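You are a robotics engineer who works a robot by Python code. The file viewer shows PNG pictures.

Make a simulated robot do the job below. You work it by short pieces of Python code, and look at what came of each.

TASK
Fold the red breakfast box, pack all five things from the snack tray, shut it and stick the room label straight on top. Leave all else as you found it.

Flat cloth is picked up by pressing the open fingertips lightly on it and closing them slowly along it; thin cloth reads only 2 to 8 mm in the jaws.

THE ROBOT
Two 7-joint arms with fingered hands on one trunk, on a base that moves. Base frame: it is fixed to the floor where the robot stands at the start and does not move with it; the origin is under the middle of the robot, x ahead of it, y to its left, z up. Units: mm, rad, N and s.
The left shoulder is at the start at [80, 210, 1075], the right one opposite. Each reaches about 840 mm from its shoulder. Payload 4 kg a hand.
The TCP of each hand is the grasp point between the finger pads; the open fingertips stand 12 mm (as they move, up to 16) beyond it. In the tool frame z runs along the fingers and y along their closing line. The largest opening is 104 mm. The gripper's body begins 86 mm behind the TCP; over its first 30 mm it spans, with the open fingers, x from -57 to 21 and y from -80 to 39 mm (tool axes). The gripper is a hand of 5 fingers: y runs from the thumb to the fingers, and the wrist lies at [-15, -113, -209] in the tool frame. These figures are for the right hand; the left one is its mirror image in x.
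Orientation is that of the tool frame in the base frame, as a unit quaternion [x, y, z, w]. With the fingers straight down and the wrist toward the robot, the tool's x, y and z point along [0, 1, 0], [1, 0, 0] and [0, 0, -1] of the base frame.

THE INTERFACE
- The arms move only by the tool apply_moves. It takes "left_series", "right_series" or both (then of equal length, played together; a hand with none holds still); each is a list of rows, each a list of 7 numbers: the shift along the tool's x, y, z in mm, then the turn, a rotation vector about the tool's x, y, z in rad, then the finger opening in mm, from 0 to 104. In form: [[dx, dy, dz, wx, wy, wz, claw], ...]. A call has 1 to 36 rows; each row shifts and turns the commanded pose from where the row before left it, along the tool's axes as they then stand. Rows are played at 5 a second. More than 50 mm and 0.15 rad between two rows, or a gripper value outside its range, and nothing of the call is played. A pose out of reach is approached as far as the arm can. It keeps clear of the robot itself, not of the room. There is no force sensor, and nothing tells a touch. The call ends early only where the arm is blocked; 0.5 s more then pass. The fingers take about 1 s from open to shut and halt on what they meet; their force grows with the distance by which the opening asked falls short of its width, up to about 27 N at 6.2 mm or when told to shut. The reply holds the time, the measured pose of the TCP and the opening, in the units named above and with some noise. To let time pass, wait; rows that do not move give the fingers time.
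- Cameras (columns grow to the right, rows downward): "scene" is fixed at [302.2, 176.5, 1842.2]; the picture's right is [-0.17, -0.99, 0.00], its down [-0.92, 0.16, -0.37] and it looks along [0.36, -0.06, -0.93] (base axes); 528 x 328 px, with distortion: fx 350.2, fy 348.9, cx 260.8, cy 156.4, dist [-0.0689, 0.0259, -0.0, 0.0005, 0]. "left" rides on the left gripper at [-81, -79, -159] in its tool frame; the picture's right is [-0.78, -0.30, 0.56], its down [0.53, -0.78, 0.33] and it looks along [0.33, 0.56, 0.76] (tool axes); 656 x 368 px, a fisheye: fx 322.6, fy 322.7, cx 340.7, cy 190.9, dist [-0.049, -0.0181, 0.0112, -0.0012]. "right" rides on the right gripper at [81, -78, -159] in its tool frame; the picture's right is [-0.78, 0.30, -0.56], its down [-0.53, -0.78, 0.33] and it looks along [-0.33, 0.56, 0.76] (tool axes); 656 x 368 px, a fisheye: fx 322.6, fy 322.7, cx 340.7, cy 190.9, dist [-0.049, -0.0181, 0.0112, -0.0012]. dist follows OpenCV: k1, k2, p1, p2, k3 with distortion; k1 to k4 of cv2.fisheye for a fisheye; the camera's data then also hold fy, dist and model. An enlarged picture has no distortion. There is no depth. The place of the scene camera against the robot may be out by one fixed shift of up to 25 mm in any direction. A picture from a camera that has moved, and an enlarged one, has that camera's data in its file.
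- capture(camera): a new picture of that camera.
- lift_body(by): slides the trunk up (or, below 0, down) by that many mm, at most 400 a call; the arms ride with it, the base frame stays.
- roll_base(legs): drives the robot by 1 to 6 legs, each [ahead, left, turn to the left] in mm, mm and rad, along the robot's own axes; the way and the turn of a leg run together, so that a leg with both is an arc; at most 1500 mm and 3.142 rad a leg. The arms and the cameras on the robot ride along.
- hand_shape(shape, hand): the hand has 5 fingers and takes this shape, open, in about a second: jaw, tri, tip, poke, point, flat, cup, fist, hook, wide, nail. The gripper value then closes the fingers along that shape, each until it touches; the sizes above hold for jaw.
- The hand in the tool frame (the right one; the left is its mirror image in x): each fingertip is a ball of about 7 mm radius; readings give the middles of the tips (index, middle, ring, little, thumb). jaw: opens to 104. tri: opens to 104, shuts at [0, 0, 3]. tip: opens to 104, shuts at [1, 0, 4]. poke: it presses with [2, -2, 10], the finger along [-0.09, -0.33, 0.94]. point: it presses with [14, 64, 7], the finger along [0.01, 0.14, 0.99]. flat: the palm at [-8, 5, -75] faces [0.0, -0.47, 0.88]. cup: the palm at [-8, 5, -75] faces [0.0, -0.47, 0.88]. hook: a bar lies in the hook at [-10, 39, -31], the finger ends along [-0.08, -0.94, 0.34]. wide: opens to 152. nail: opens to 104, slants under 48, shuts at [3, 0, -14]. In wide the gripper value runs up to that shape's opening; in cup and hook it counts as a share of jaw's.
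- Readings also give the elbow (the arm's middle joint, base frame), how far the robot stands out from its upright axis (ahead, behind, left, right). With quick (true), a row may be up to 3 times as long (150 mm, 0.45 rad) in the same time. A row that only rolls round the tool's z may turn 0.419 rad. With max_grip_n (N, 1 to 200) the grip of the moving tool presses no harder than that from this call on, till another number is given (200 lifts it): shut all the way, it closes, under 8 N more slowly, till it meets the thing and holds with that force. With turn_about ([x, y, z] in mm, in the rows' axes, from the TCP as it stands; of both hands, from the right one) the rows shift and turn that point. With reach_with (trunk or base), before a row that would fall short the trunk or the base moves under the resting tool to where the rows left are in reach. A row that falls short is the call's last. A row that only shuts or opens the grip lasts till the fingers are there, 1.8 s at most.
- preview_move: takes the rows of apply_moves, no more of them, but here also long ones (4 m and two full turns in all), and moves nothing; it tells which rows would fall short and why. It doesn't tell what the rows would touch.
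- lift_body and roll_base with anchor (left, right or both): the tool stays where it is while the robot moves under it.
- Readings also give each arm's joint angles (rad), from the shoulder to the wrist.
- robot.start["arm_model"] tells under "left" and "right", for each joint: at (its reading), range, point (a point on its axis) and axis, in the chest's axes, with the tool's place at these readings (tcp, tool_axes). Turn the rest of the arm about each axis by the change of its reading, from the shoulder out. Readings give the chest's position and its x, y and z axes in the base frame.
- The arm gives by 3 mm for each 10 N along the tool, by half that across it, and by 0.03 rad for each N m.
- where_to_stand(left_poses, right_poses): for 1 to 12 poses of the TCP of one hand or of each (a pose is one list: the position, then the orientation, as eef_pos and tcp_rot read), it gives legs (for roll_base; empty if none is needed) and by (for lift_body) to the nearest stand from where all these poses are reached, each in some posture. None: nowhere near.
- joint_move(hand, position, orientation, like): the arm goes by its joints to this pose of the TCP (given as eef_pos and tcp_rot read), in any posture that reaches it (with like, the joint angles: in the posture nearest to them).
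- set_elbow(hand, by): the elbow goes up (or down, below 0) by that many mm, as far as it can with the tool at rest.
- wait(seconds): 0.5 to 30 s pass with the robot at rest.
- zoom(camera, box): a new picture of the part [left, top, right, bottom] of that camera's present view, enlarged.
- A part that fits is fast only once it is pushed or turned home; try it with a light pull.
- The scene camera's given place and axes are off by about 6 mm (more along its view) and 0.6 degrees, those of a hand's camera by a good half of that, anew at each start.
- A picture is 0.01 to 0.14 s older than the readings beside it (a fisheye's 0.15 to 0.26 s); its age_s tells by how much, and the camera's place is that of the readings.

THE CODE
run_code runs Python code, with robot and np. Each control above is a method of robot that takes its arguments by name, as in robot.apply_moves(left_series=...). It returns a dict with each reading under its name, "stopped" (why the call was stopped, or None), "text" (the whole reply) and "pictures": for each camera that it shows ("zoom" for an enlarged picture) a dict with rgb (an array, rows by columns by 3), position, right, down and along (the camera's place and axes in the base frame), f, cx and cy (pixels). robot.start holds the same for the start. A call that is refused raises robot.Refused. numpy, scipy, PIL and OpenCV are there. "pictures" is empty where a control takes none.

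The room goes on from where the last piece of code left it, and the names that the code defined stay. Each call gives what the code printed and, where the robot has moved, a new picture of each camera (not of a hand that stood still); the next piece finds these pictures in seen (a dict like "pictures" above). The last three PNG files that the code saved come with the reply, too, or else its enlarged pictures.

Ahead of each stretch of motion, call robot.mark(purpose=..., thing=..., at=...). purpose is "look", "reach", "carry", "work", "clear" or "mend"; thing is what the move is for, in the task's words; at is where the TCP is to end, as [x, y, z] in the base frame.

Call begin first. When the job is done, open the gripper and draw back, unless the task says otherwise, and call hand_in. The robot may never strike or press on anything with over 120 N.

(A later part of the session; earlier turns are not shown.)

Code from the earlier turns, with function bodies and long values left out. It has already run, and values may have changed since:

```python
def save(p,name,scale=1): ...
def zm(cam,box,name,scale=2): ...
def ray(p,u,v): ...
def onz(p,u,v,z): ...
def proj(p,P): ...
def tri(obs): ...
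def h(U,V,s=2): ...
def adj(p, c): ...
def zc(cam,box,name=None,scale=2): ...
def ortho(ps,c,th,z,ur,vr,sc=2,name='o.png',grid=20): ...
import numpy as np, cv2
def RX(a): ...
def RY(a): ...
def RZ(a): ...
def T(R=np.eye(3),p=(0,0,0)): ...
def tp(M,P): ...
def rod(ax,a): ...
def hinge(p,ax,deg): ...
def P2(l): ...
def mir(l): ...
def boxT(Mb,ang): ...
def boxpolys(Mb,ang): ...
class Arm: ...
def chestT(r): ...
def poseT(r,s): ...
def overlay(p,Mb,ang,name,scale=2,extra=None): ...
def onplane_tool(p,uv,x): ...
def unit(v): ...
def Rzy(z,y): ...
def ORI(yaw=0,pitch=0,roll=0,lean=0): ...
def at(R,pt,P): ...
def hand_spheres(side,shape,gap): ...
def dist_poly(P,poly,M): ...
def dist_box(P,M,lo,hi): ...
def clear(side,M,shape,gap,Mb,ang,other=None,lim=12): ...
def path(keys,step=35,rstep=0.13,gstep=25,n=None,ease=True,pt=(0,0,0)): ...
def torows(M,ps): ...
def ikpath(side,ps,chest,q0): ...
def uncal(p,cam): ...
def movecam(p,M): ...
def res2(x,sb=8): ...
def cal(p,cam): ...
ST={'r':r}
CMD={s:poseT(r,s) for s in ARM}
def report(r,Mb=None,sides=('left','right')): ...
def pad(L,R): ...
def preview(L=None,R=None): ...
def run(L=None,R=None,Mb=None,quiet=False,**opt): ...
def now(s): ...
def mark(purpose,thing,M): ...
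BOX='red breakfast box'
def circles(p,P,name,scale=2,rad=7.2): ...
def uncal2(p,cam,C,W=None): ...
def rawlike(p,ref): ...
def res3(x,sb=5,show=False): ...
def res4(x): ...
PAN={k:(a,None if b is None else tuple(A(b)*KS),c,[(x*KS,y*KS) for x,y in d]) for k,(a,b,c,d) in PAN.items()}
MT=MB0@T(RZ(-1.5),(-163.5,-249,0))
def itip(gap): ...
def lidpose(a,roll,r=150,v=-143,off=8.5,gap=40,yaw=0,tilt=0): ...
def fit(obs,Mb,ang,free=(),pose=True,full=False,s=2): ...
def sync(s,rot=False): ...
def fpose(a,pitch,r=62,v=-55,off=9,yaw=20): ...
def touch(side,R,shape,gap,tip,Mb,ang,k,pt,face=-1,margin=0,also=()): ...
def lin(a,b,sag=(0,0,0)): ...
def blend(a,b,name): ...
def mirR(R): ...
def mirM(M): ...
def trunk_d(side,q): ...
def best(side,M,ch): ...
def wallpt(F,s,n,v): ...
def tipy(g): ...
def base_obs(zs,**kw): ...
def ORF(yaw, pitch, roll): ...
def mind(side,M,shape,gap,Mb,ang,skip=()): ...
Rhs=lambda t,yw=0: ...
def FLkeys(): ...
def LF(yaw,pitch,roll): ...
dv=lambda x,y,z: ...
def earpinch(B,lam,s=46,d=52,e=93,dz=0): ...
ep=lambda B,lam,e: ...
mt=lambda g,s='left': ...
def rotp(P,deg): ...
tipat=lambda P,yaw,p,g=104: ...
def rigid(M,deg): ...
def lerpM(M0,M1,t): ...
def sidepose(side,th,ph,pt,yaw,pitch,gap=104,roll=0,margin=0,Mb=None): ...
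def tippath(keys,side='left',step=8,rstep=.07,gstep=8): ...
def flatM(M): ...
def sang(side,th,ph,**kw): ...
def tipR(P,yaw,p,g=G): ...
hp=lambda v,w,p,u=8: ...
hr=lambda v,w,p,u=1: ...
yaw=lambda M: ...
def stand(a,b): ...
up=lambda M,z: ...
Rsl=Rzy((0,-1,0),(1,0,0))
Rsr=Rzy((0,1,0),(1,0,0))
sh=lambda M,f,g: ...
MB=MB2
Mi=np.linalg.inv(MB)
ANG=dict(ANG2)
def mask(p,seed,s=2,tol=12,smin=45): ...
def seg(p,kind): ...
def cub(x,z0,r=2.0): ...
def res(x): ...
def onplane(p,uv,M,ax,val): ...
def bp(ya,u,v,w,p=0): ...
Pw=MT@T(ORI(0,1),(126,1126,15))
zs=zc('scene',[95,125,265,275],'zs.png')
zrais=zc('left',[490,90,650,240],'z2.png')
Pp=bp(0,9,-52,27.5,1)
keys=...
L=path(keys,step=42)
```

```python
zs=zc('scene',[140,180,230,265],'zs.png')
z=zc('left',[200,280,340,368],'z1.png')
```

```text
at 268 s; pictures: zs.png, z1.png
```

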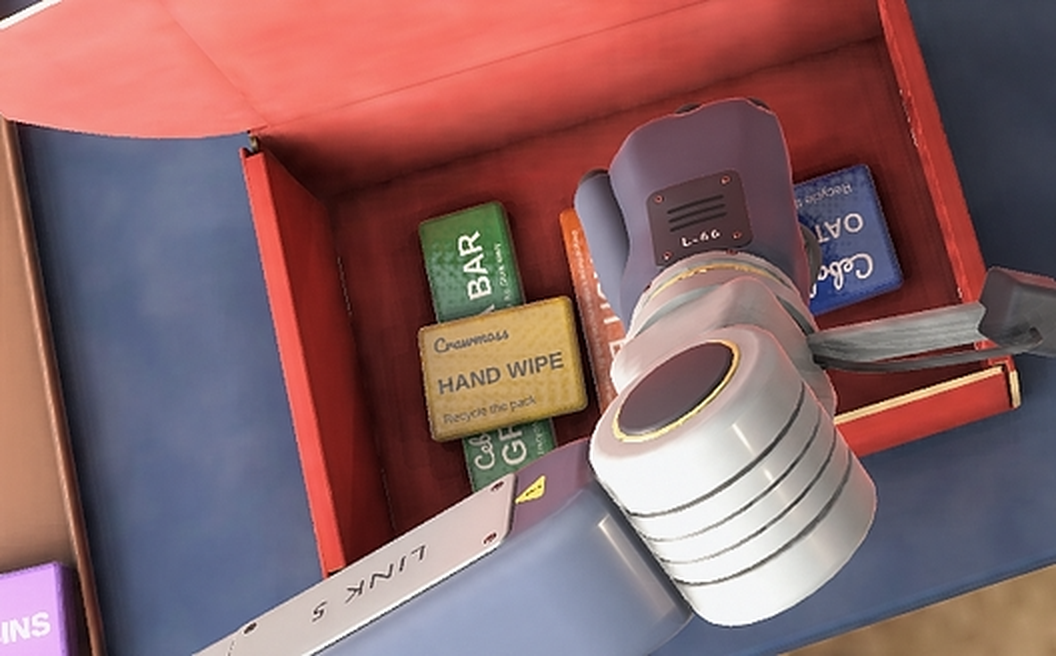

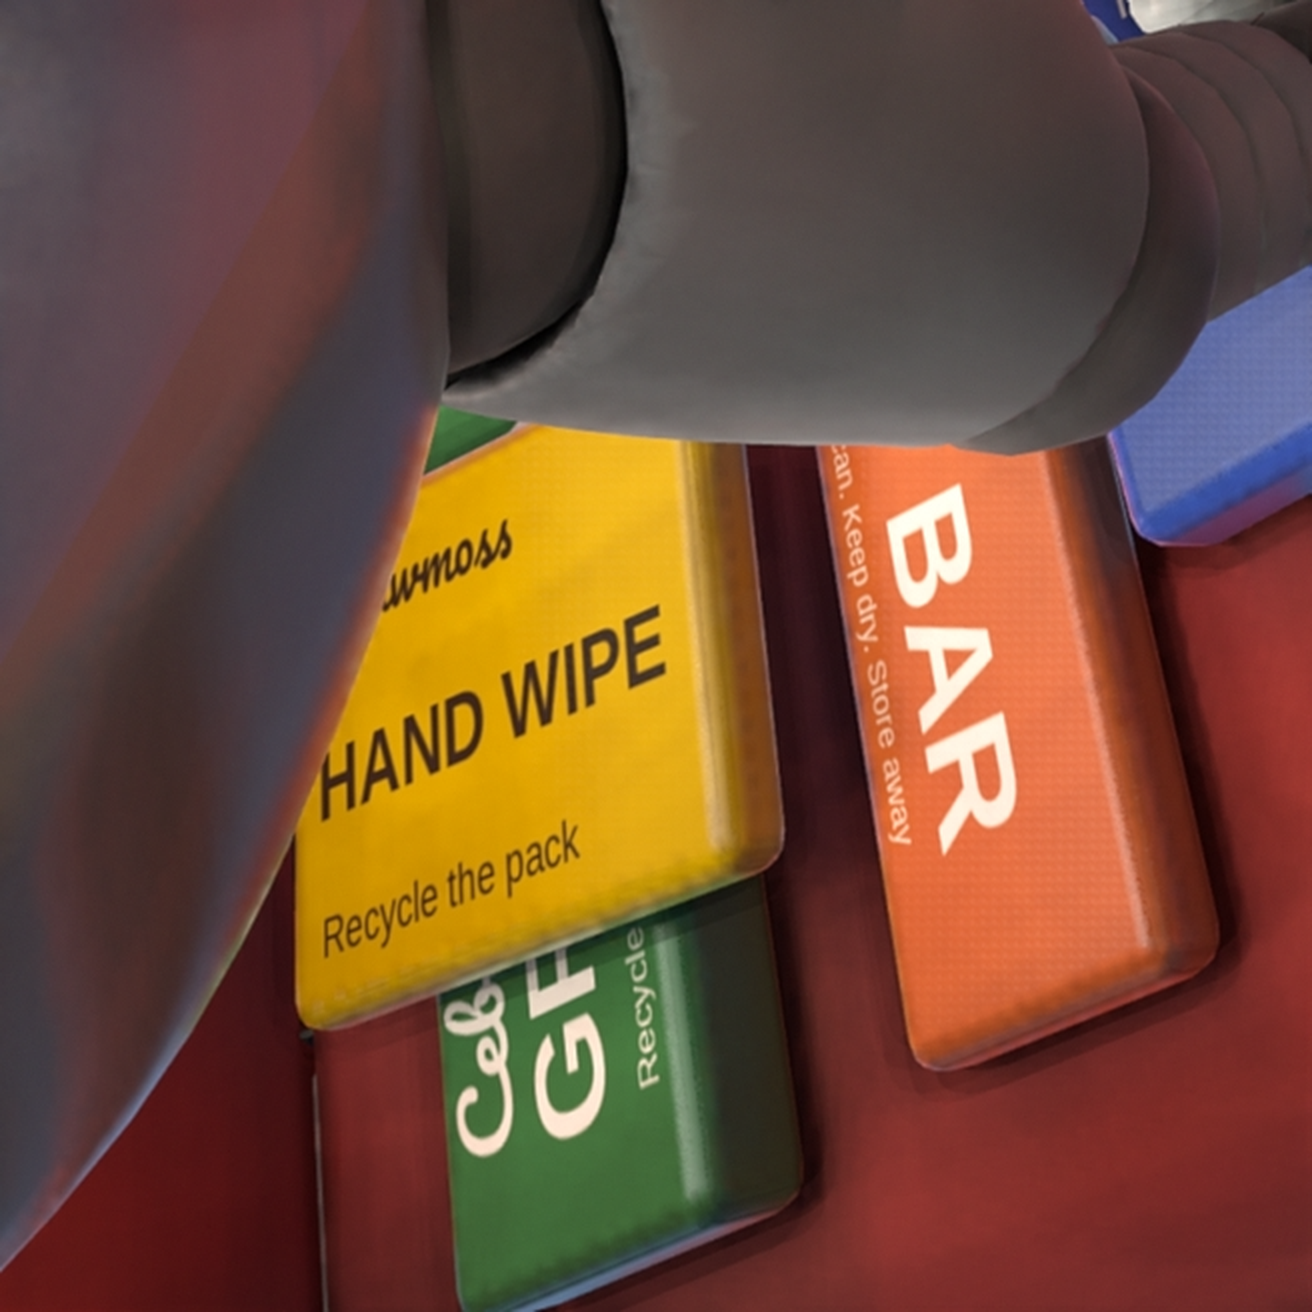

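```python
Rr=ORI(-4.6,0)
rp=lambda a,hh:MT@T(Rr,(a+2.3,987.5-(a-100)*0.08,hh))
Pr=rp(111,16.8)
keys=[now('left'),(bp(0,8,-52,64,1),25),(bp(0,2,-34,106),44),(bp(-1,-14,90,122),50),(bp(-3,-38,215,100),50),(rp(99.5,58),50),(rp(99.5,34),50,22),(rp(100.5,26),50,10)]
L=path(keys,step=46,rstep=.145)+[(rp(104,23),50),(rp(108,19.7),50),(Pr,50)]
print([tp(Mi,M[:3,3]).round(0).tolist() for M,g in L])
print([clear('left',M,'jaw',g,MB,ANG,lim=12) for M,g in L])
preview(L=L)
mark('reach','raisins',Pr)
r=run(L=L,Mb=MT)
z=zc('left',[270,170,470,368],'z1.png')
zs=zc('scene',[95,125,265,275],'zs.png')
```

```text
[[9.0, -52.0, 45.0], [6.0, -48.0, 84.0], [0.0, -26.0, 109.0], [-5.0, 11.0, 117.0], [-10.0, 57.0, 121.0], [-16.0, 99.0, 122.0], [-24.0, 140.0, 118.0], [-32.0, 180.0, 110.0], [-38.0, 217.0, 99.0], [-42.0, 255.0, 73.0], [-43.0, 264.0, 47.0], [-43.0, 264.0, 30.0], [-42.0, 264.0, 26.0], [-39.0, 264.0, 23.0], [-35.0, 263.0, 20.0], [-32.0, 263.0, 17.0]]
[[], [], [], [], [], [], [], [], [], [], [], [], [], [('table', 'mtip', 11.8)], [('table', 'mtip', 8.5)], [('table', 'mtip', 5.6)]]
16 rows: every row is in reach
left fingertips at the last pose, as now bent (base frame): [[472.0, 566.0, 793.0], [472.0, 583.0, 793.0], [472.0, 600.0, 797.0], [473.0, 615.0, 809.0], [463.0, 571.0, 793.0]]
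left tcp [109.5 988.5  15.4] err [-3.8  1.9 -1.4] [ 0.001 -0.002 -0.005] gap 48.5 q [ 1.14  0.84 -1.4   2.03  0.57 -1.44  0.56]
    tips tool [[-6.2, 31.4, 3.9], [10.9, 32.5, 4.6], [27.9, 33.1, -0.1], [42.2, 34.8, -12.0], [0.8, -33.4, 2.9]] 
    tips [[140.2, 979.6, 11.5], [142.8, 996.6, 10.9], [144.8, 1013.4, 15.6], [147.7, 1027.5, 27.5], [76.3, 992.1, 12.5]]
t 272.2 stopped None chest [31.4, 303.4, 1076.5]
at 272 s; pictures: scene, left, z1.png, zs.png
```

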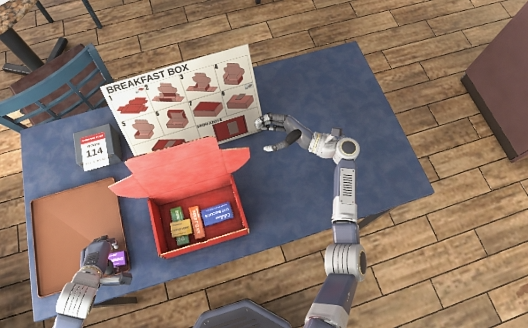

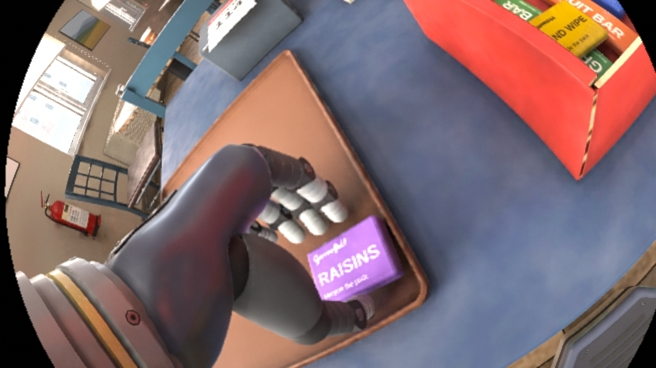

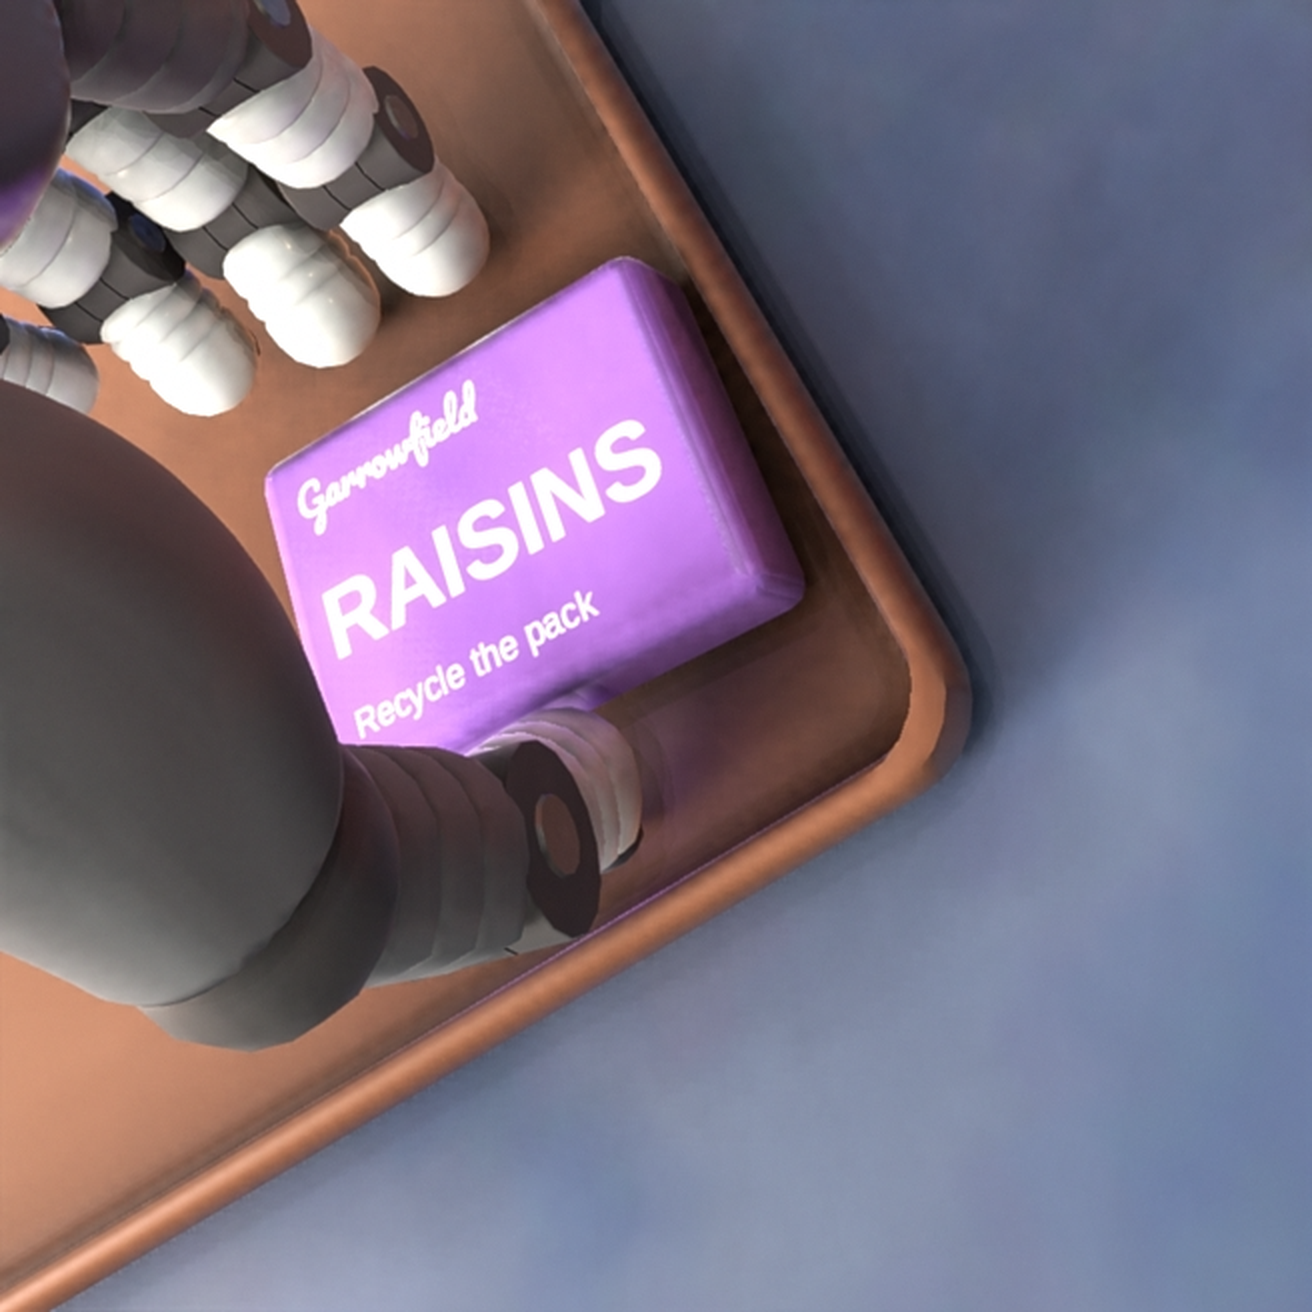

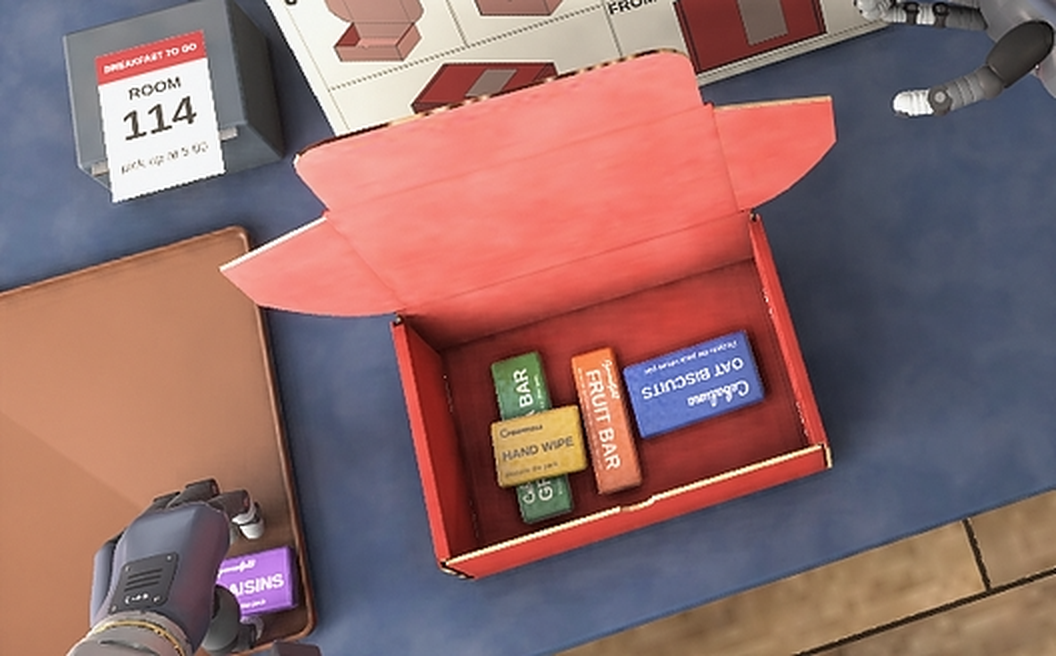

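```python
r=run(L=[(CMD['left'],0)],Mb=MT)
mark('carry','raisins',MB@T(p=(3,-52,27)))
L=path([now('left'),(up(Pr,10)@T(p=(1,0,0)),0),(up(Pr,35)@T(p=(1,0,0)),0)],step=14)
r=run(L=L,Mb=MT)
z=zc('left',[270,170,470,368],'z1.png')
```

```text
left tcp [109.6 988.5  15.4] err [-3.7  1.8 -1.4] [ 0.001 -0.002 -0.005] gap 35.8 q [ 1.14  0.84 -1.4   2.03  0.57 -1.44  0.56]
    tips tool [[-6.8, 24.2, 4.0], [11.3, 23.8, 3.4], [28.0, 23.3, 0.1], [42.9, 21.1, -11.9], [-0.5, -27.2, 3.2]] 
    tips [[133.1, 979.6, 11.4], [134.3, 997.7, 12.1], [135.2, 1014.4, 15.4], [134.2, 1029.4, 27.4], [82.4, 990.3, 12.2]]
t 273.7 stopped None chest [31.5, 303.4, 1076.5]
left tcp [110.4 990.   52.2] err [-3.   2.4  0.4] [ 0.001 -0.002 -0.005] gap 35.8 q [ 1.08  0.92 -1.28  2.06  0.66 -1.54  0.58]
    tips tool [[-6.8, 24.2, 4.0], [11.7, 25.7, 4.4], [28.1, 23.5, 0.8], [42.9, 21.1, -11.9], [-0.5, -27.2, 3.2]] 
    tips [[133.9, 981.1, 48.2], [137.0, 999.4, 47.9], [136.2, 1016.0, 51.5], [135.1, 1030.9, 64.2], [83.2, 991.8, 49.0]]
t 275.0 stopped None chest [31.5, 303.5, 1076.5]
at 275 s; pictures: scene, left, z1.png
```

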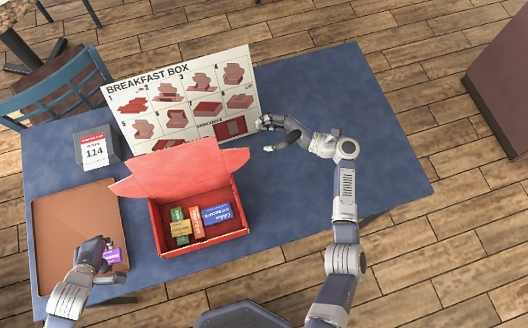

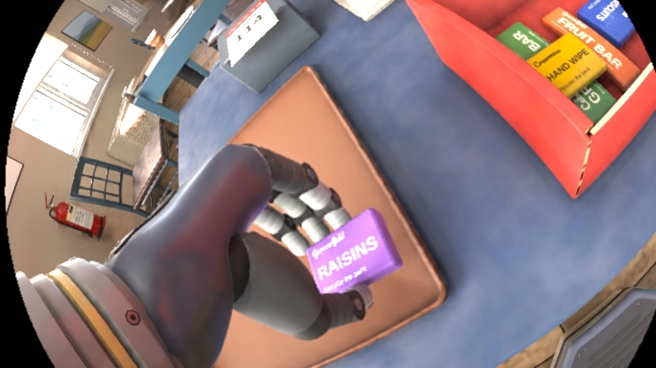

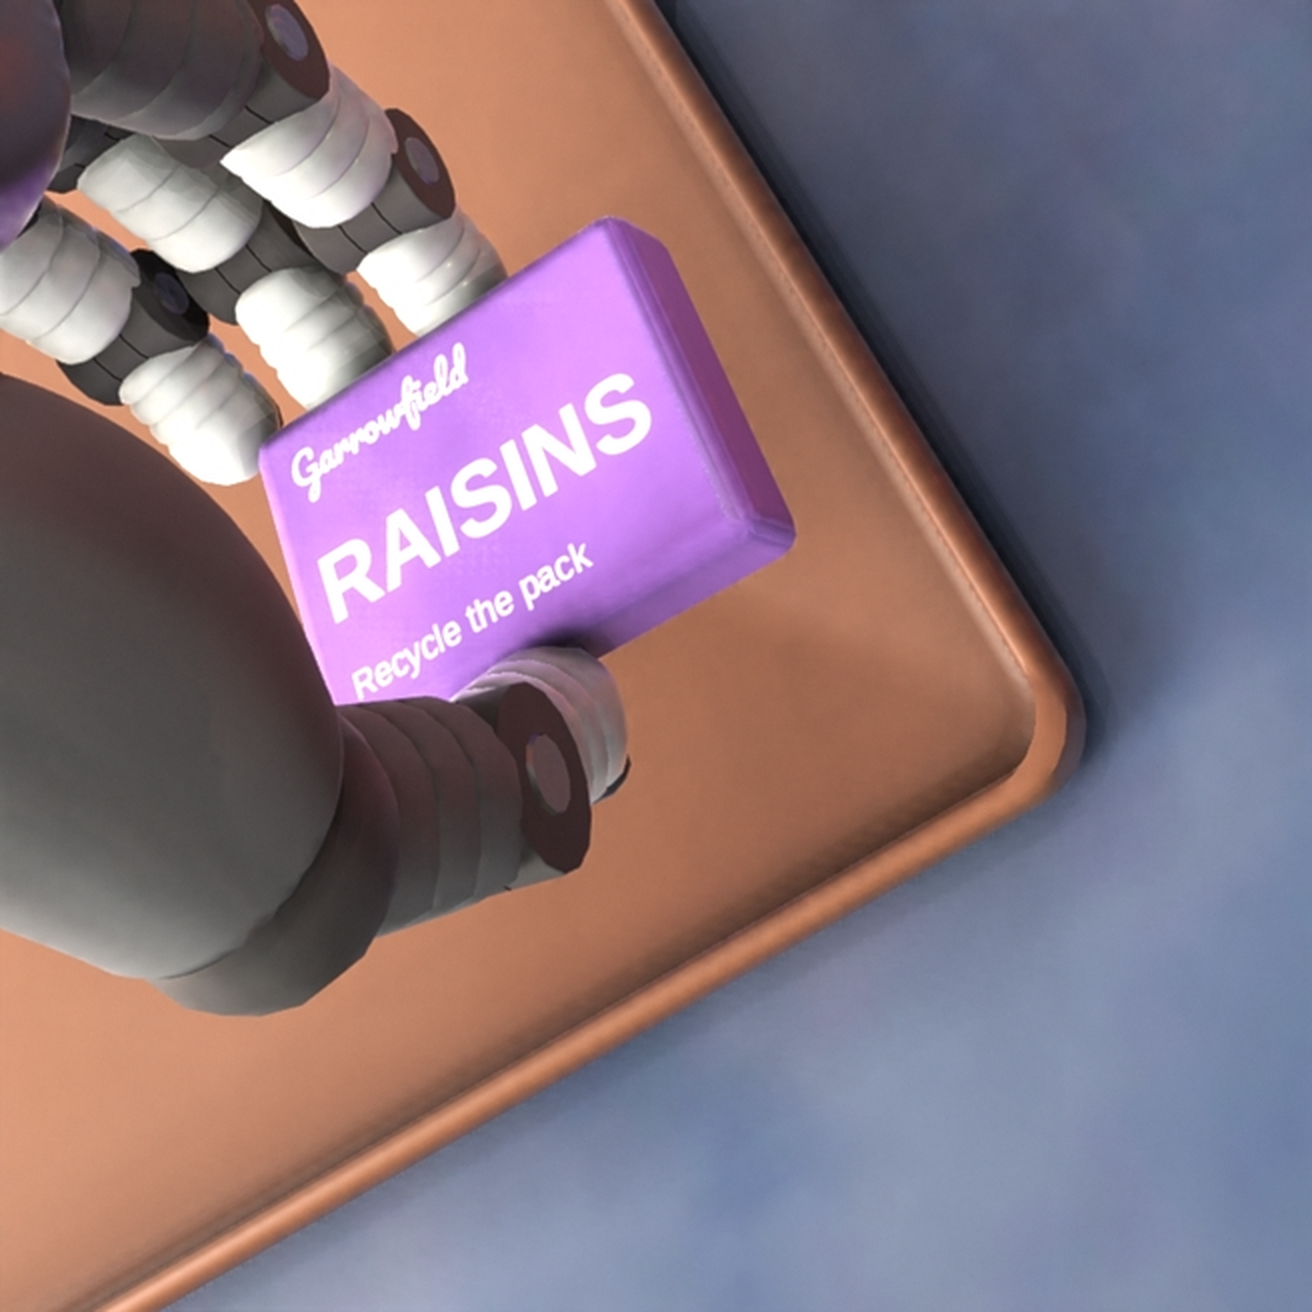

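```python
Pp=bp(0,5.5,-52,27.2)
keys=[now('left'),(bp(-3,-27,235,95),0),(bp(-2,-14,150,122),0),(bp(-1,-5,60,125),0),(bp(0,3,-36,104),0),(bp(0,5.5,-52,64),0),(bp(0,5.5,-52,39),0,25),(Pp,0,10)]
L=path(keys,step=42)
print([tp(Mi,M[:3,3]).round(0).tolist() for M,g in L])
print([clear('left',M,'jaw',45,MB,ANG,lim=14) for M,g in L])
preview(L=L)
mark('carry','raisins',Pp)
r=run(L=L,Mb=MB)
z=zc('left',[270,150,500,368],'z1.png')
```

```text
[[-30.0, 255.0, 71.0], [-26.0, 231.0, 98.0], [-21.0, 196.0, 113.0], [-15.0, 156.0, 121.0], [-10.0, 118.0, 124.0], [-7.0, 79.0, 125.0], [-3.0, 39.0, 124.0], [0.0, -4.0, 117.0], [3.0, -35.0, 104.0], [5.0, -52.0, 69.0], [5.0, -52.0, 43.0], [5.0, -52.0, 30.0], [5.0, -52.0, 27.0]]
[[], [], [], [], [], [], [], [], [], [], [], [], [('base', 'mtip', 13.0)]]
13 rows: every row is in reach
left fingertips at the last pose, as now bent (base frame): [[569.0, 260.0, 803.0], [567.0, 277.0, 803.0], [563.0, 294.0, 806.0], [560.0, 308.0, 819.0], [517.0, 259.0, 804.0]]
left tcp [  1.6 -48.8  27.4] err [-3.9  3.2  0.2] [ 0.003 -0.003  0.001] gap 34.9 q [-0.09  1.15 -1.27  1.41  0.45 -1.62  1.3 ]
    tips tool [[-5.9, 22.9, 3.7], [11.6, 23.8, 4.5], [28.0, 22.4, 0.3], [42.9, 21.1, -11.9], [-0.1, -26.4, 2.8]] 
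    tips [[24.5, -54.7, 23.8], [25.4, -37.2, 23.0], [24.0, -20.8, 27.2], [22.7, -5.9, 39.5], [-24.8, -48.9, 24.5]]
t 277.9 stopped None chest [32.4, 303.8, 1075.4]
at 278 s; pictures: scene, left, z1.png
```

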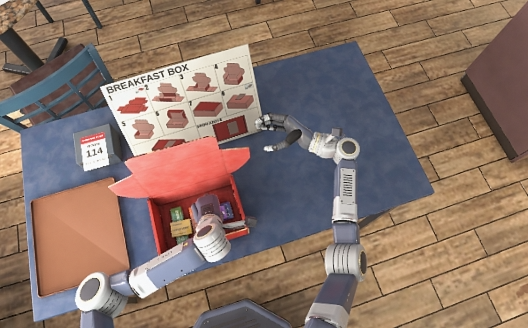

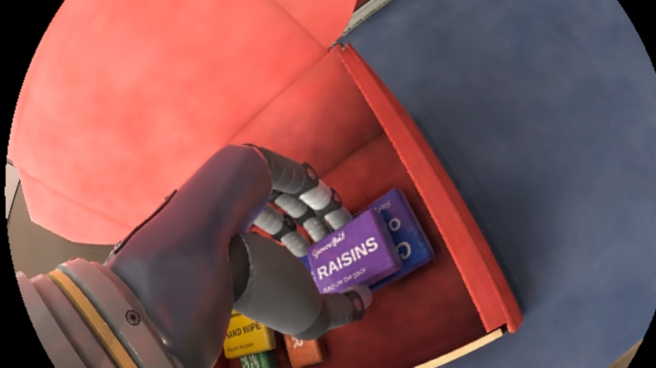

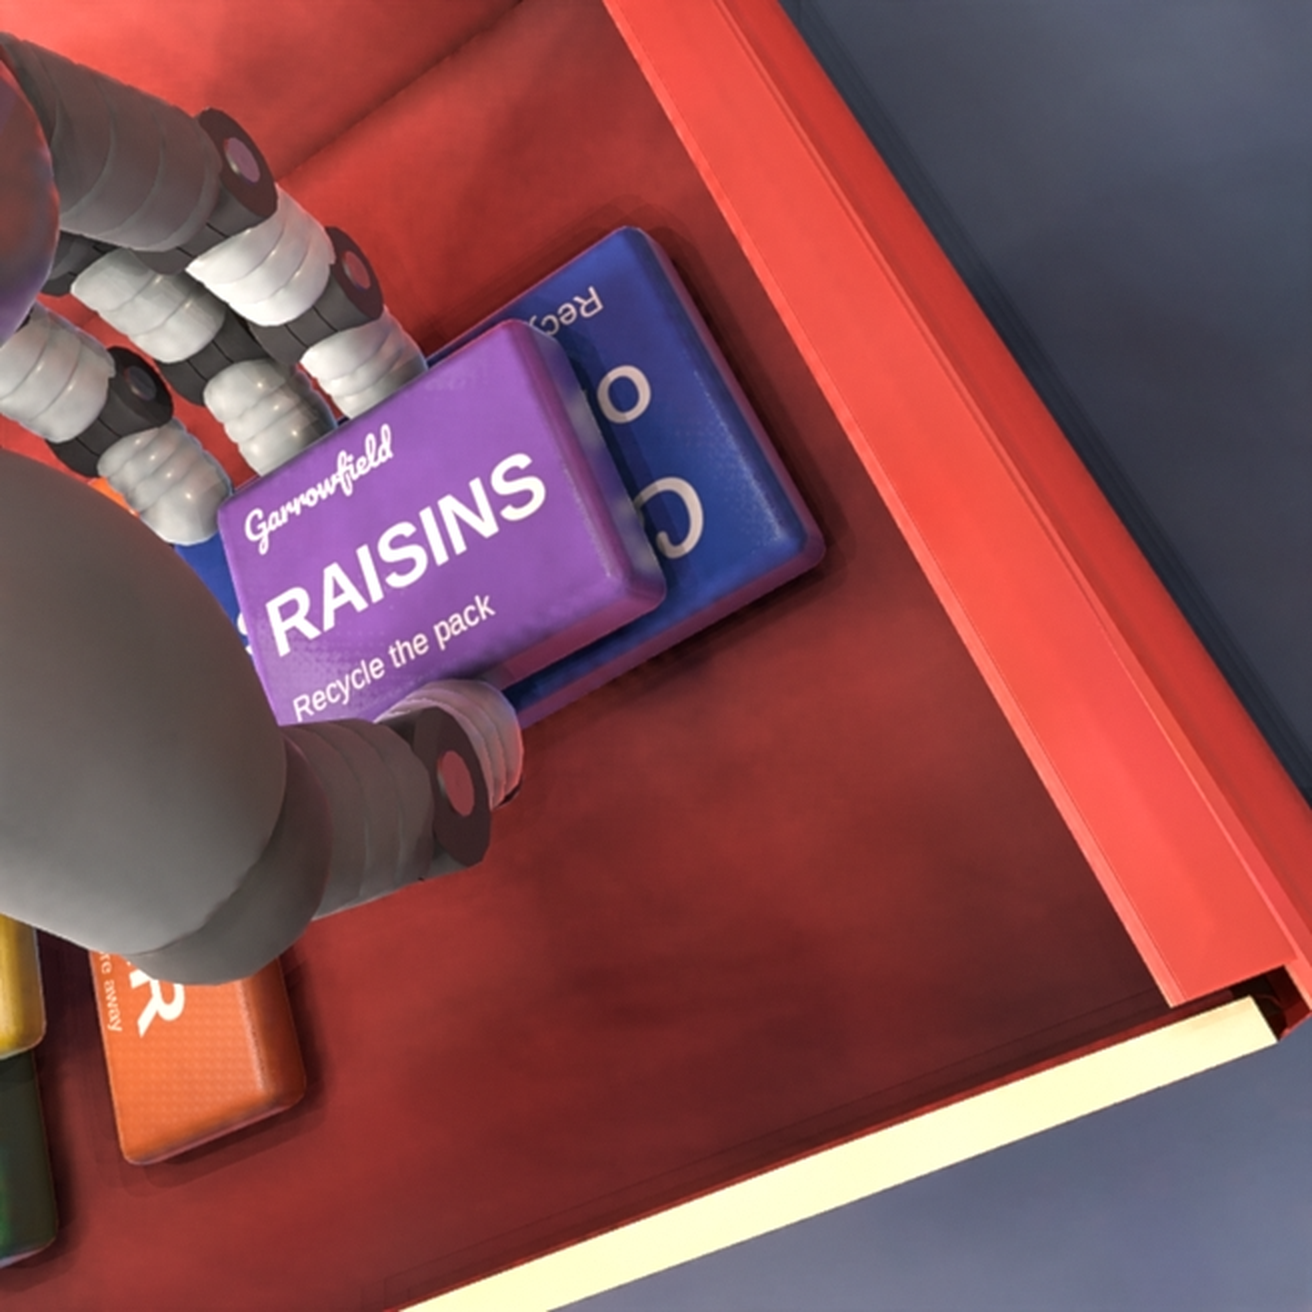

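```python
o=hand_spheres('right','jaw',70)
print(type(o),len(o))
try:
    for row in zip(*o): print(row[2] if isinstance(row[2],str) else '',row)
except Exception as e: print(e,o)
print({k:(v if k in('lid','tuck','dR','B') else None) for k,v in PAN.items() if k in('lid','tuck','dR','B')})
Ts=boxT(MB,ANG);print(np.round(Mi@Ts['lid'],3))
print([tp(Mi@Ts['lid'],(x,0,z)).round(1) for x in (163,322) for z in (0,3)])
```

```text
<class 'tuple'> 2
tuple index out of range (array([[   6.        ,   27.        ,  -72.        ,   11.        ],
       [   5.91586538,   29.61057692,  -62.00480769,   10.75      ],
       [   5.83173077,   32.22115385,  -52.00961538,   10.5       ],
       [   5.74759615,   34.83173077,  -42.01442308,   10.25      ],
       [   5.66346154,   37.44230769,  -32.01923077,   10.        ],
       [   5.66346154,   38.1474359 ,  -25.12820513,    9.5       ],
       [   5.66346154,   38.8525641 ,  -18.23717949,    9.        ],
       [   5.66346154,   39.55769231,  -11.34615385,    8.5       ],
       [   5.66346154,   40.25961538,   -6.45512821,    8.06666667],
       [   5.66346154,   40.96153846,   -1.56410256,    7.63333333],
       [   5.66346154,   41.66346154,    3.32692308,    7.2       ],
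       [ -11.        ,   32.        ,  -76.        ,   11.        ],
       [ -11.        ,   37.21153846,  -66.51442308,   10.75      ],
       [ -11.        ,   42.42307692,  -57.02884615,   10.5       ],
       [ -11.        ,   47.63461538,  -47.54326923,   10.25      ],
       [ -11.        ,   52.84615385,  -38.05769231,   10.        ],
       [ -11.        ,   51.43589744,  -29.6025641 ,    9.5       ],
       [ -11.        ,   50.02564103,  -21.1474359 ,    9.        ],
       [ -11.        ,   48.61538462,  -12.69230769,    8.5       ],
       [ -11.        ,   46.41025641,   -7.12820513,    8.06666667],
       [ -11.        ,   44.20512821,   -1.56410256,    7.63333333],
       [ -11.        ,   42.        ,    4.        ,    7.2       ],
       [ -28.        ,   29.        ,  -73.        ,   11.        ],
       [ -28.        ,   32.87019231,  -63.92788462,   10.75      ],
       [ -28.        ,   36.74038462,  -54.85576923,   10.5       ],
       [ -28.        ,   40.61057692,  -45.78365385,   10.25      ],
       [ -28.        ,   44.48076923,  -36.71153846,   10.        ],
       [ -27.89102564,   44.51923077,  -29.70512821,    9.5       ],
       [ -27.78205128,   44.55769231,  -22.69871795,    9.        ],
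       [ -27.67307692,   44.59615385,  -15.69230769,    8.5       ],
       [ -27.67307692,   43.83974359,  -10.46153846,    8.06666667],
       [ -27.67307692,   43.08333333,   -5.23076923,    7.63333333],
       [ -27.67307692,   42.32692308,    0.        ,    7.2       ],
       [ -43.        ,   22.        ,  -72.        ,   11.        ],
       [ -43.        ,   24.94711538,  -65.25961538,   10.75      ],
       [ -43.        ,   27.89423077,  -58.51923077,   10.5       ],
       [ -43.        ,   30.84134615,  -51.77884615,   10.25      ],
       [ -43.        ,   33.78846154,  -45.03846154,   10.        ],
       [ -42.89102564,   35.37820513,  -39.59615385,    9.5       ],
       [ -42.78205128,   36.96794872,  -34.15384615,    9.        ],
       [ -42.67307692,   38.55769231,  -28.71153846,    8.5       ],
       [ -42.67307692,   39.58333333,  -24.71153846,    8.06666667],
       [ -42.67307692,   40.60897436,  -20.71153846,    7.63333333],
       [ -42.67307692,   41.63461538,  -16.71153846,    7.2       ],
       [   0.        ,  -26.        ,  -82.        ,   19.        ],
       [   0.        ,  -28.69230769,  -72.50480769,   17.375     ],
       [   0.        ,  -31.38461538,  -63.00961538,   15.75      ],
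       [   0.        ,  -34.07692308,  -53.51442308,   14.125     ],
       [   0.        ,  -36.76923077,  -44.01923077,   12.5       ],
       [   0.        ,  -38.37179487,  -34.68589744,   11.66666667],
       [   0.        ,  -39.97435897,  -25.3525641 ,   10.83333333],
       [   0.        ,  -41.57692308,  -16.01923077,   10.        ],
       [   0.        ,  -41.82692308,   -9.90384615,    9.1       ],
       [   0.        ,  -42.07692308,   -3.78846154,    8.2       ],
       [   0.        ,  -42.32692308,    2.32692308,    7.3       ],
       [ -42.        ,   18.        ,  -80.        ,   15.        ],
       [ -25.        ,   18.        ,  -80.        ,   15.        ],
       [  -8.        ,   18.        ,  -80.        ,   15.        ],
       [   8.        ,   18.        ,  -80.        ,   15.        ],
       [ -40.375     ,    5.5       ,  -87.        ,   16.        ],
       [ -24.4375    ,    5.5       ,  -87.        ,   16.        ],
       [  -8.5       ,    5.5       ,  -87.        ,   16.        ],
       [   6.5       ,    5.5       ,  -87.        ,   16.        ],
       [ -38.75      ,   -7.        ,  -94.        ,   17.        ],
       [ -23.875     ,   -7.        ,  -94.        ,   17.        ],
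       [  -9.        ,   -7.        ,  -94.        ,   17.        ],
       [   5.        ,   -7.        ,  -94.        ,   17.        ],
       [ -37.125     ,  -19.5       , -101.        ,   18.        ],
       [ -23.3125    ,  -19.5       , -101.        ,   18.        ],
       [  -9.5       ,  -19.5       , -101.        ,   18.        ],
       [   3.5       ,  -19.5       , -101.        ,   18.        ],
       [ -35.5       ,  -32.        , -108.        ,   19.        ],
       [ -22.75      ,  -32.        , -108.        ,   19.        ],
       [ -10.        ,  -32.        , -108.        ,   19.        ],
       [   2.        ,  -32.        , -108.        ,   19.        ],
       [ -15.        ,  -48.        , -123.        ,   37.        ],
       [ -15.        ,  -70.        , -152.        ,   42.        ],
       [ -15.        ,  -92.        , -181.        ,   45.        ],
       [ -15.        , -113.        , -209.        ,   58.        ],
       [  85.        ,  -85.        , -168.        ,   26.        ],
       [  55.        ,  -80.        , -162.        ,   11.        ],
       [  35.        ,  -78.        , -160.        ,   11.        ]]), ['i0', 'i0', 'i0', 'i0', 'i1', 'i1', 'i1', 'i2', 'i2', 'i2', 'itip', 'm0', 'm0', 'm0', 'm0', 'm1', 'm1', 'm1', 'm2', 'm2', 'm2', 'mtip', 'r0', 'r0', 'r0', 'r0', 'r1', 'r1', 'r1', 'r2', 'r2', 'r2', 'rtip', 'l0', 'l0', 'l0', 'l0', 'l1', 'l1', 'l1', 'l2', 'l2', 'l2', 'ltip', 't0', 't0', 't0', 't0', 't1', 't1', 't1', 't2', 't2', 't2', 'ttip', 'palm', 'palm', 'palm', 'palm', 'palm', 'palm', 'palm', 'palm', 'palm', 'palm', 'palm', 'palm', 'palm', 'palm', 'palm', 'palm', 'palm', 'palm', 'palm', 'palm', 'wrist', 'wrist', 'wrist', 'wrist', 'cam', 'cam', 'cam'])
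{'B': ('base', (np.float64(81.098), np.float64(0.0)), (0, -1, 0), [(81.098, -122.636), (162.6905, -122.636), (162.6905, 122.636), (81.098, 122.636)]), 'lid': ('B', (np.float64(162.6905), np.float64(0.0)), (0, -1, 0), [(162.6905, -114.724), (321.91949999999997, -114.724), (321.91949999999997, 114.724), (162.6905, 114.724)]), 'tuck': ('lid', (np.float64(321.91949999999997), np.float64(0.0)), (0, -1, 0), [(321.91949999999997, -109.779), (375.82, -109.779), (390.655, -103.845), (397.0835, -89.01), (397.0835, 89.01), (390.655, 103.845), (375.82, 109.779), (321.91949999999997, 109.779)]), 'dR': ('lid', (np.float64(0.0), np.float64(-114.724)), (-1, 0, 0), [(165.163, -114.724), (166.152, -126.592), (172.08599999999998, -139.449), (182.965, -152.306), (196.811, -164.174), (212.635, -175.053), (232.415, -185.932), (289.777, -185.932), (315.491, -114.724)])}
[[  0.102   0.     -0.995  74.333]
 [  0.      1.      0.      0.   ]
 [  0.995   0.      0.102 -79.329]
 [  0.      0.      0.      1.   ]]
[array([90.9,  0. , 82.8]), array([87.9,  0. , 83.1]), array([107.1,   0. , 241. ]), array([104.1,   0. , 241.3])]
at 278 s; pictures: none, as the robot has not moved
```

```python
from matplotlib.path import Path as _P
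```

```text
Traceback (most recent call last):
  File "code180", line 2, in <module>
    from matplotlib.path import Path as _P
ModuleNotFoundError: No module named 'matplotlib'
at 278 s; pictures: none, as the robot has not moved
```

```python
def lidframe(Mb,ang):
    Tl=boxT(Mb,ang)['lid'];o=tp(Tl,(162.69,0,1.5));s=Tl[:3,0];v=Tl[:3,1];n=np.cross(v,s)
    return T(np.array([n,v,s]).T,o)      # x: out of the lid's back, y: left, z: up the lid
def pdist(poly,Q):
    # signed-free distance of points Q (n,3; panel coords, mid-plane z=0) to a convex polygon plate
    poly=np.array(poly,float);a=poly;b=np.roll(poly,-1,0);e=b-a
    t=np.clip(((Q[:,None,:2]-a)*e).sum(-1)/(e*e).sum(-1),0,1);dd=np.linalg.norm(Q[:,None,:2]-(a+t[...,None]*e),axis=-1).min(1)
    cr=e[:,0]*(Q[:,None,1]-a[:,1])-e[:,1]*(Q[:,None,0]-a[:,0]);ins=(cr>=0).all(1)|(cr<=0).all(1)
    return np.hypot(np.where(ins,0,dd),np.maximum(np.abs(Q[:,2])-1.5,0))
def pclear(side,M,g,Mb,ang,k):
    S,nm=hand_spheres(side,'jaw',g);Tk=boxT(Mb,ang)[k];Q=tp(np.linalg.inv(Tk)@M,S[:,:3])-[0,0,1.5]
    d=pdist(PAN[k][3],Q)-S[:,3];i=d.argmin();return d[i],nm[i],Q[i]
def pushed(side,M,g,Mb,ang,k,a0=0):
    a=a0
    while a<181:
        d,nm,Q=pclear(side,M,g,Mb,{**ang,k:a},k)
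        if d>-.3: return a,nm,Q,d
        a+=1.5
    return a,nm,Q,d
def flappose(side,al,g,ML,s=73,d=55):
    sg=1 if side=='left' else -1;a=np.radians(al)
    tip=np.array([-d*np.sin(a)+8.8*np.cos(a),sg*(114.7+d*np.cos(a)+8.8*np.sin(a)),s])
    R=Rsl if side=='left' else Rsr
    return ML@T(R,tip-R@np.array([0,-(g/2+7.3),2.5]))
ML=lidframe(MB,ANG);print(np.round(Mi@ML,2))
a=0
for al,g in ((-8,70),(0,70),(15,70),(30,70),(45,70),(60,70),(75,70),(90,70),(105,66),(120,58),(135,46),(150,34),(165,20),(175,11)):
    M=flappose('right',al,g,ML);a,nm,Q,d=pushed('right',M,g,MB,ANG,'dR',a)
    print(al,g,tp(Mi,M[:3,3]).round(0),'flap',a,nm,'d',round(-Q[1]-114.7),round(d,1),[c for c in clear('right',M,'jaw',g,MB,{**ANG,'dR':a},lim=10) if c[0]!='dR'],best('right',M,chestT(ST['r'])))
```

```text
[[ 0.99  0.    0.1  89.41]
 [-0.    1.    0.    0.  ]
 [-0.1   0.    0.99 82.67]
 [ 0.    0.    0.    1.  ]]
-8 70 [ 155. -170.  149.] flap 0 t2 d 72 5.6 [] 0.76
0 70 [ 148. -172.  150.] flap 1.5 t2 d 73 0.1 [] 0.76
15 70 [ 133. -173.  152.] flap 15.0 ttip d 55 0.0 [] 0.77
30 70 [ 119. -169.  153.] flap 30.0 ttip d 55 0.1 [] 0.78
45 70 [ 106. -162.  154.] flap 45.0 ttip d 55 0.1 [] 0.80
60 70 [  96. -152.  155.] flap 60.0 ttip d 55 0.1 [] 0.83
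75 70 [  88. -140.  156.] flap 75.0 ttip d 55 0.1 [] 0.86
90 70 [  84. -126.  157.] flap 90.0 ttip d 55 0.1 [] 0.89
105 66 [  82. -111.  157.] flap 105.0 ttip d 55 0.1 [] 0.93
120 58 [ 81. -97. 157.] flap 120.0 ttip d 55 0.1 [('lid', 'i1', 9.3)] 0.97
135 46 [ 82. -85. 157.] flap 135.0 ttip d 55 0.1 [('lid', 'l1', 5.0)] 1.00
150 34 [ 86. -74. 156.] flap 150.0 ttip d 55 0.2 [('lid', 'itip', 4.3)] 1.03
165 20 [ 91. -66. 156.] flap 165.0 ttip d 55 0.4 [('lid', 'itip', 2.8)] 1.05
175 11 [ 96. -63. 155.] flap 175.5 ttip d 55 1.0 [('lid', 'itip', 3.0)] 1.06
at 278 s; pictures: none, as the robot has not moved
```

```python
Ph=bp(0,-78.5,-42,58)
keys=[(CMD['left'],48),(bp(0,3,-52,62),48),(bp(0,-14,-49,102),44),(bp(0,-50,-45,114),38),(bp(0,-76,-42,98),34),(Ph,32,22)]
L=[(CMD['left'],48)]+path(keys,step=36)
M0=flappose('right',-7,70,ML,d=58)
Rr_=path([now('right'),(M0@T(p=(0,0,-35)),70),(M0,70)],n=len(L)-1)
print([tp(Mi,M[:3,3]).round(0).tolist() for M,g in L]);print([tp(Mi,M[:3,3]).round(0).tolist() for M,g in Rr_])
print([clear('left',M,'jaw',g,MB,ANG,lim=9) for M,g in L])
print([clear('right',M,'jaw',g,MB,ANG,lim=9) for M,g in Rr_])
print(clear('right',flappose('right',90,70,ML),'jaw',70,MB,{**ANG,'dR':90},other=('left',Ph,'jaw',3),lim=60))
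preview(L=L[1:],R=Rr_)
```

```text
[[5.0, -52.0, 27.0], [5.0, -52.0, 45.0], [-2.0, -51.0, 81.0], [-22.0, -48.0, 107.0], [-58.0, -44.0, 112.0], [-77.0, -42.0, 91.0], [-78.0, -42.0, 70.0], [-79.0, -42.0, 58.0]]
[[151.0, -235.0, 157.0], [153.0, -224.0, 153.0], [154.0, -213.0, 150.0], [155.0, -202.0, 149.0], [155.0, -191.0, 149.0], [155.0, -180.0, 149.0], [155.0, -174.0, 149.0]]
[[], [], [], [], [], [], [], []]
[[], [], [], [], [('dR', 'ttip', 8.0)], [('dR', 't2', 6.4)], [('dR', 't2', 5.5)]]
[('B', 'ltip', 37.8), ('lid', 'itip', 21.3), ('dR', 'ttip', 0.1), ('eBR', 'ltip', 39.4), ('oR', 'ltip', 41.0), ('sR', 'ltip', 44.1), ('iR', 'ltip', 46.5)]
7 rows: every row is in reach
left fingertips at the last pose, as now bent (base frame): [[483.0, 260.0, 834.0], [482.0, 277.0, 834.0], [478.0, 294.0, 838.0], [475.0, 308.0, 850.0], [434.0, 260.0, 835.0]]
right fingertips at the last pose, as now bent (base frame): [[751.0, 168.0, 931.0], [749.0, 168.0, 914.0], [748.0, 164.0, 897.0], [750.0, 151.0, 883.0], [667.0, 157.0, 934.0]]
at 278 s; pictures: scene
```

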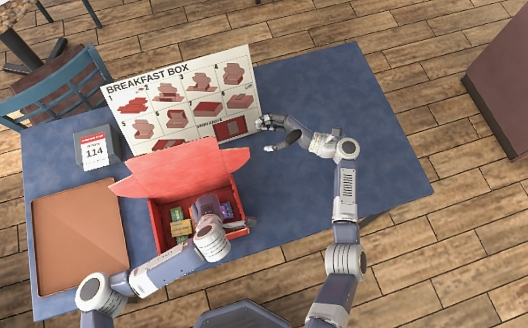

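```python
mark('clear','raisins',bp(0,-14,-49,102))
r=run(L=L[:1],Mb=MB,quiet=True)
mark('reach',BOX,Ph)
r=run(L=L[1:],R=Rr_,Mb=MB)
zs=zc('scene',[120,125,330,290],'zs.png')
pl=cal(robot.capture(camera='left')['pictures']['left'],'left');overlay(pl,MB,ANG,'l.png')
pr=cal(robot.capture(camera='right')['pictures']['right'],'right');overlay(pr,MB,ANG,'r.png')
```

```text
left tcp [-81.8 -39.6  57.5] err [-3.3  2.4 -0.5] [ 0.004 -0.002  0.001] gap 31.6 q [-0.1   1.14 -1.28  1.7   0.48 -1.89  1.45]
    tips tool [[-6.7, 22.5, 3.7], [11.3, 22.6, 4.8], [26.1, 23.9, 0.9], [43.1, 25.7, -12.3], [-0.4, -24.7, 3.2]] 
    tips [[-59.3, -46.2, 53.8], [-59.2, -28.2, 52.8], [-57.9, -13.4, 56.7], [-56.1, 3.5, 70.0], [-106.5, -40.0, 54.3]]
right tcp [ 153.4 -173.   149. ] err [-1.2  0.7 -0.4] [-0.003  0.001  0.003] gap 68.3 q [ 0.72  0.96 -0.7   0.82  2.03 -1.17  0.18]
    tips tool [[5.5, 42.5, 4.3], [-11.2, 42.6, 4.4], [-27.7, 41.0, -0.4], [-41.8, 44.2, -13.1], [0.0, -42.2, 3.6]] 
    tips [[196.2, -168.5, 150.1], [194.6, -168.5, 133.5], [191.3, -173.3, 117.2], [193.1, -186.1, 102.9], [111.4, -169.5, 153.3]]
t 281.6 stopped None chest [32.5, 303.9, 1074.9]
at 282 s; pictures: scene, right, left, zs.png, l.png, r.png
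```

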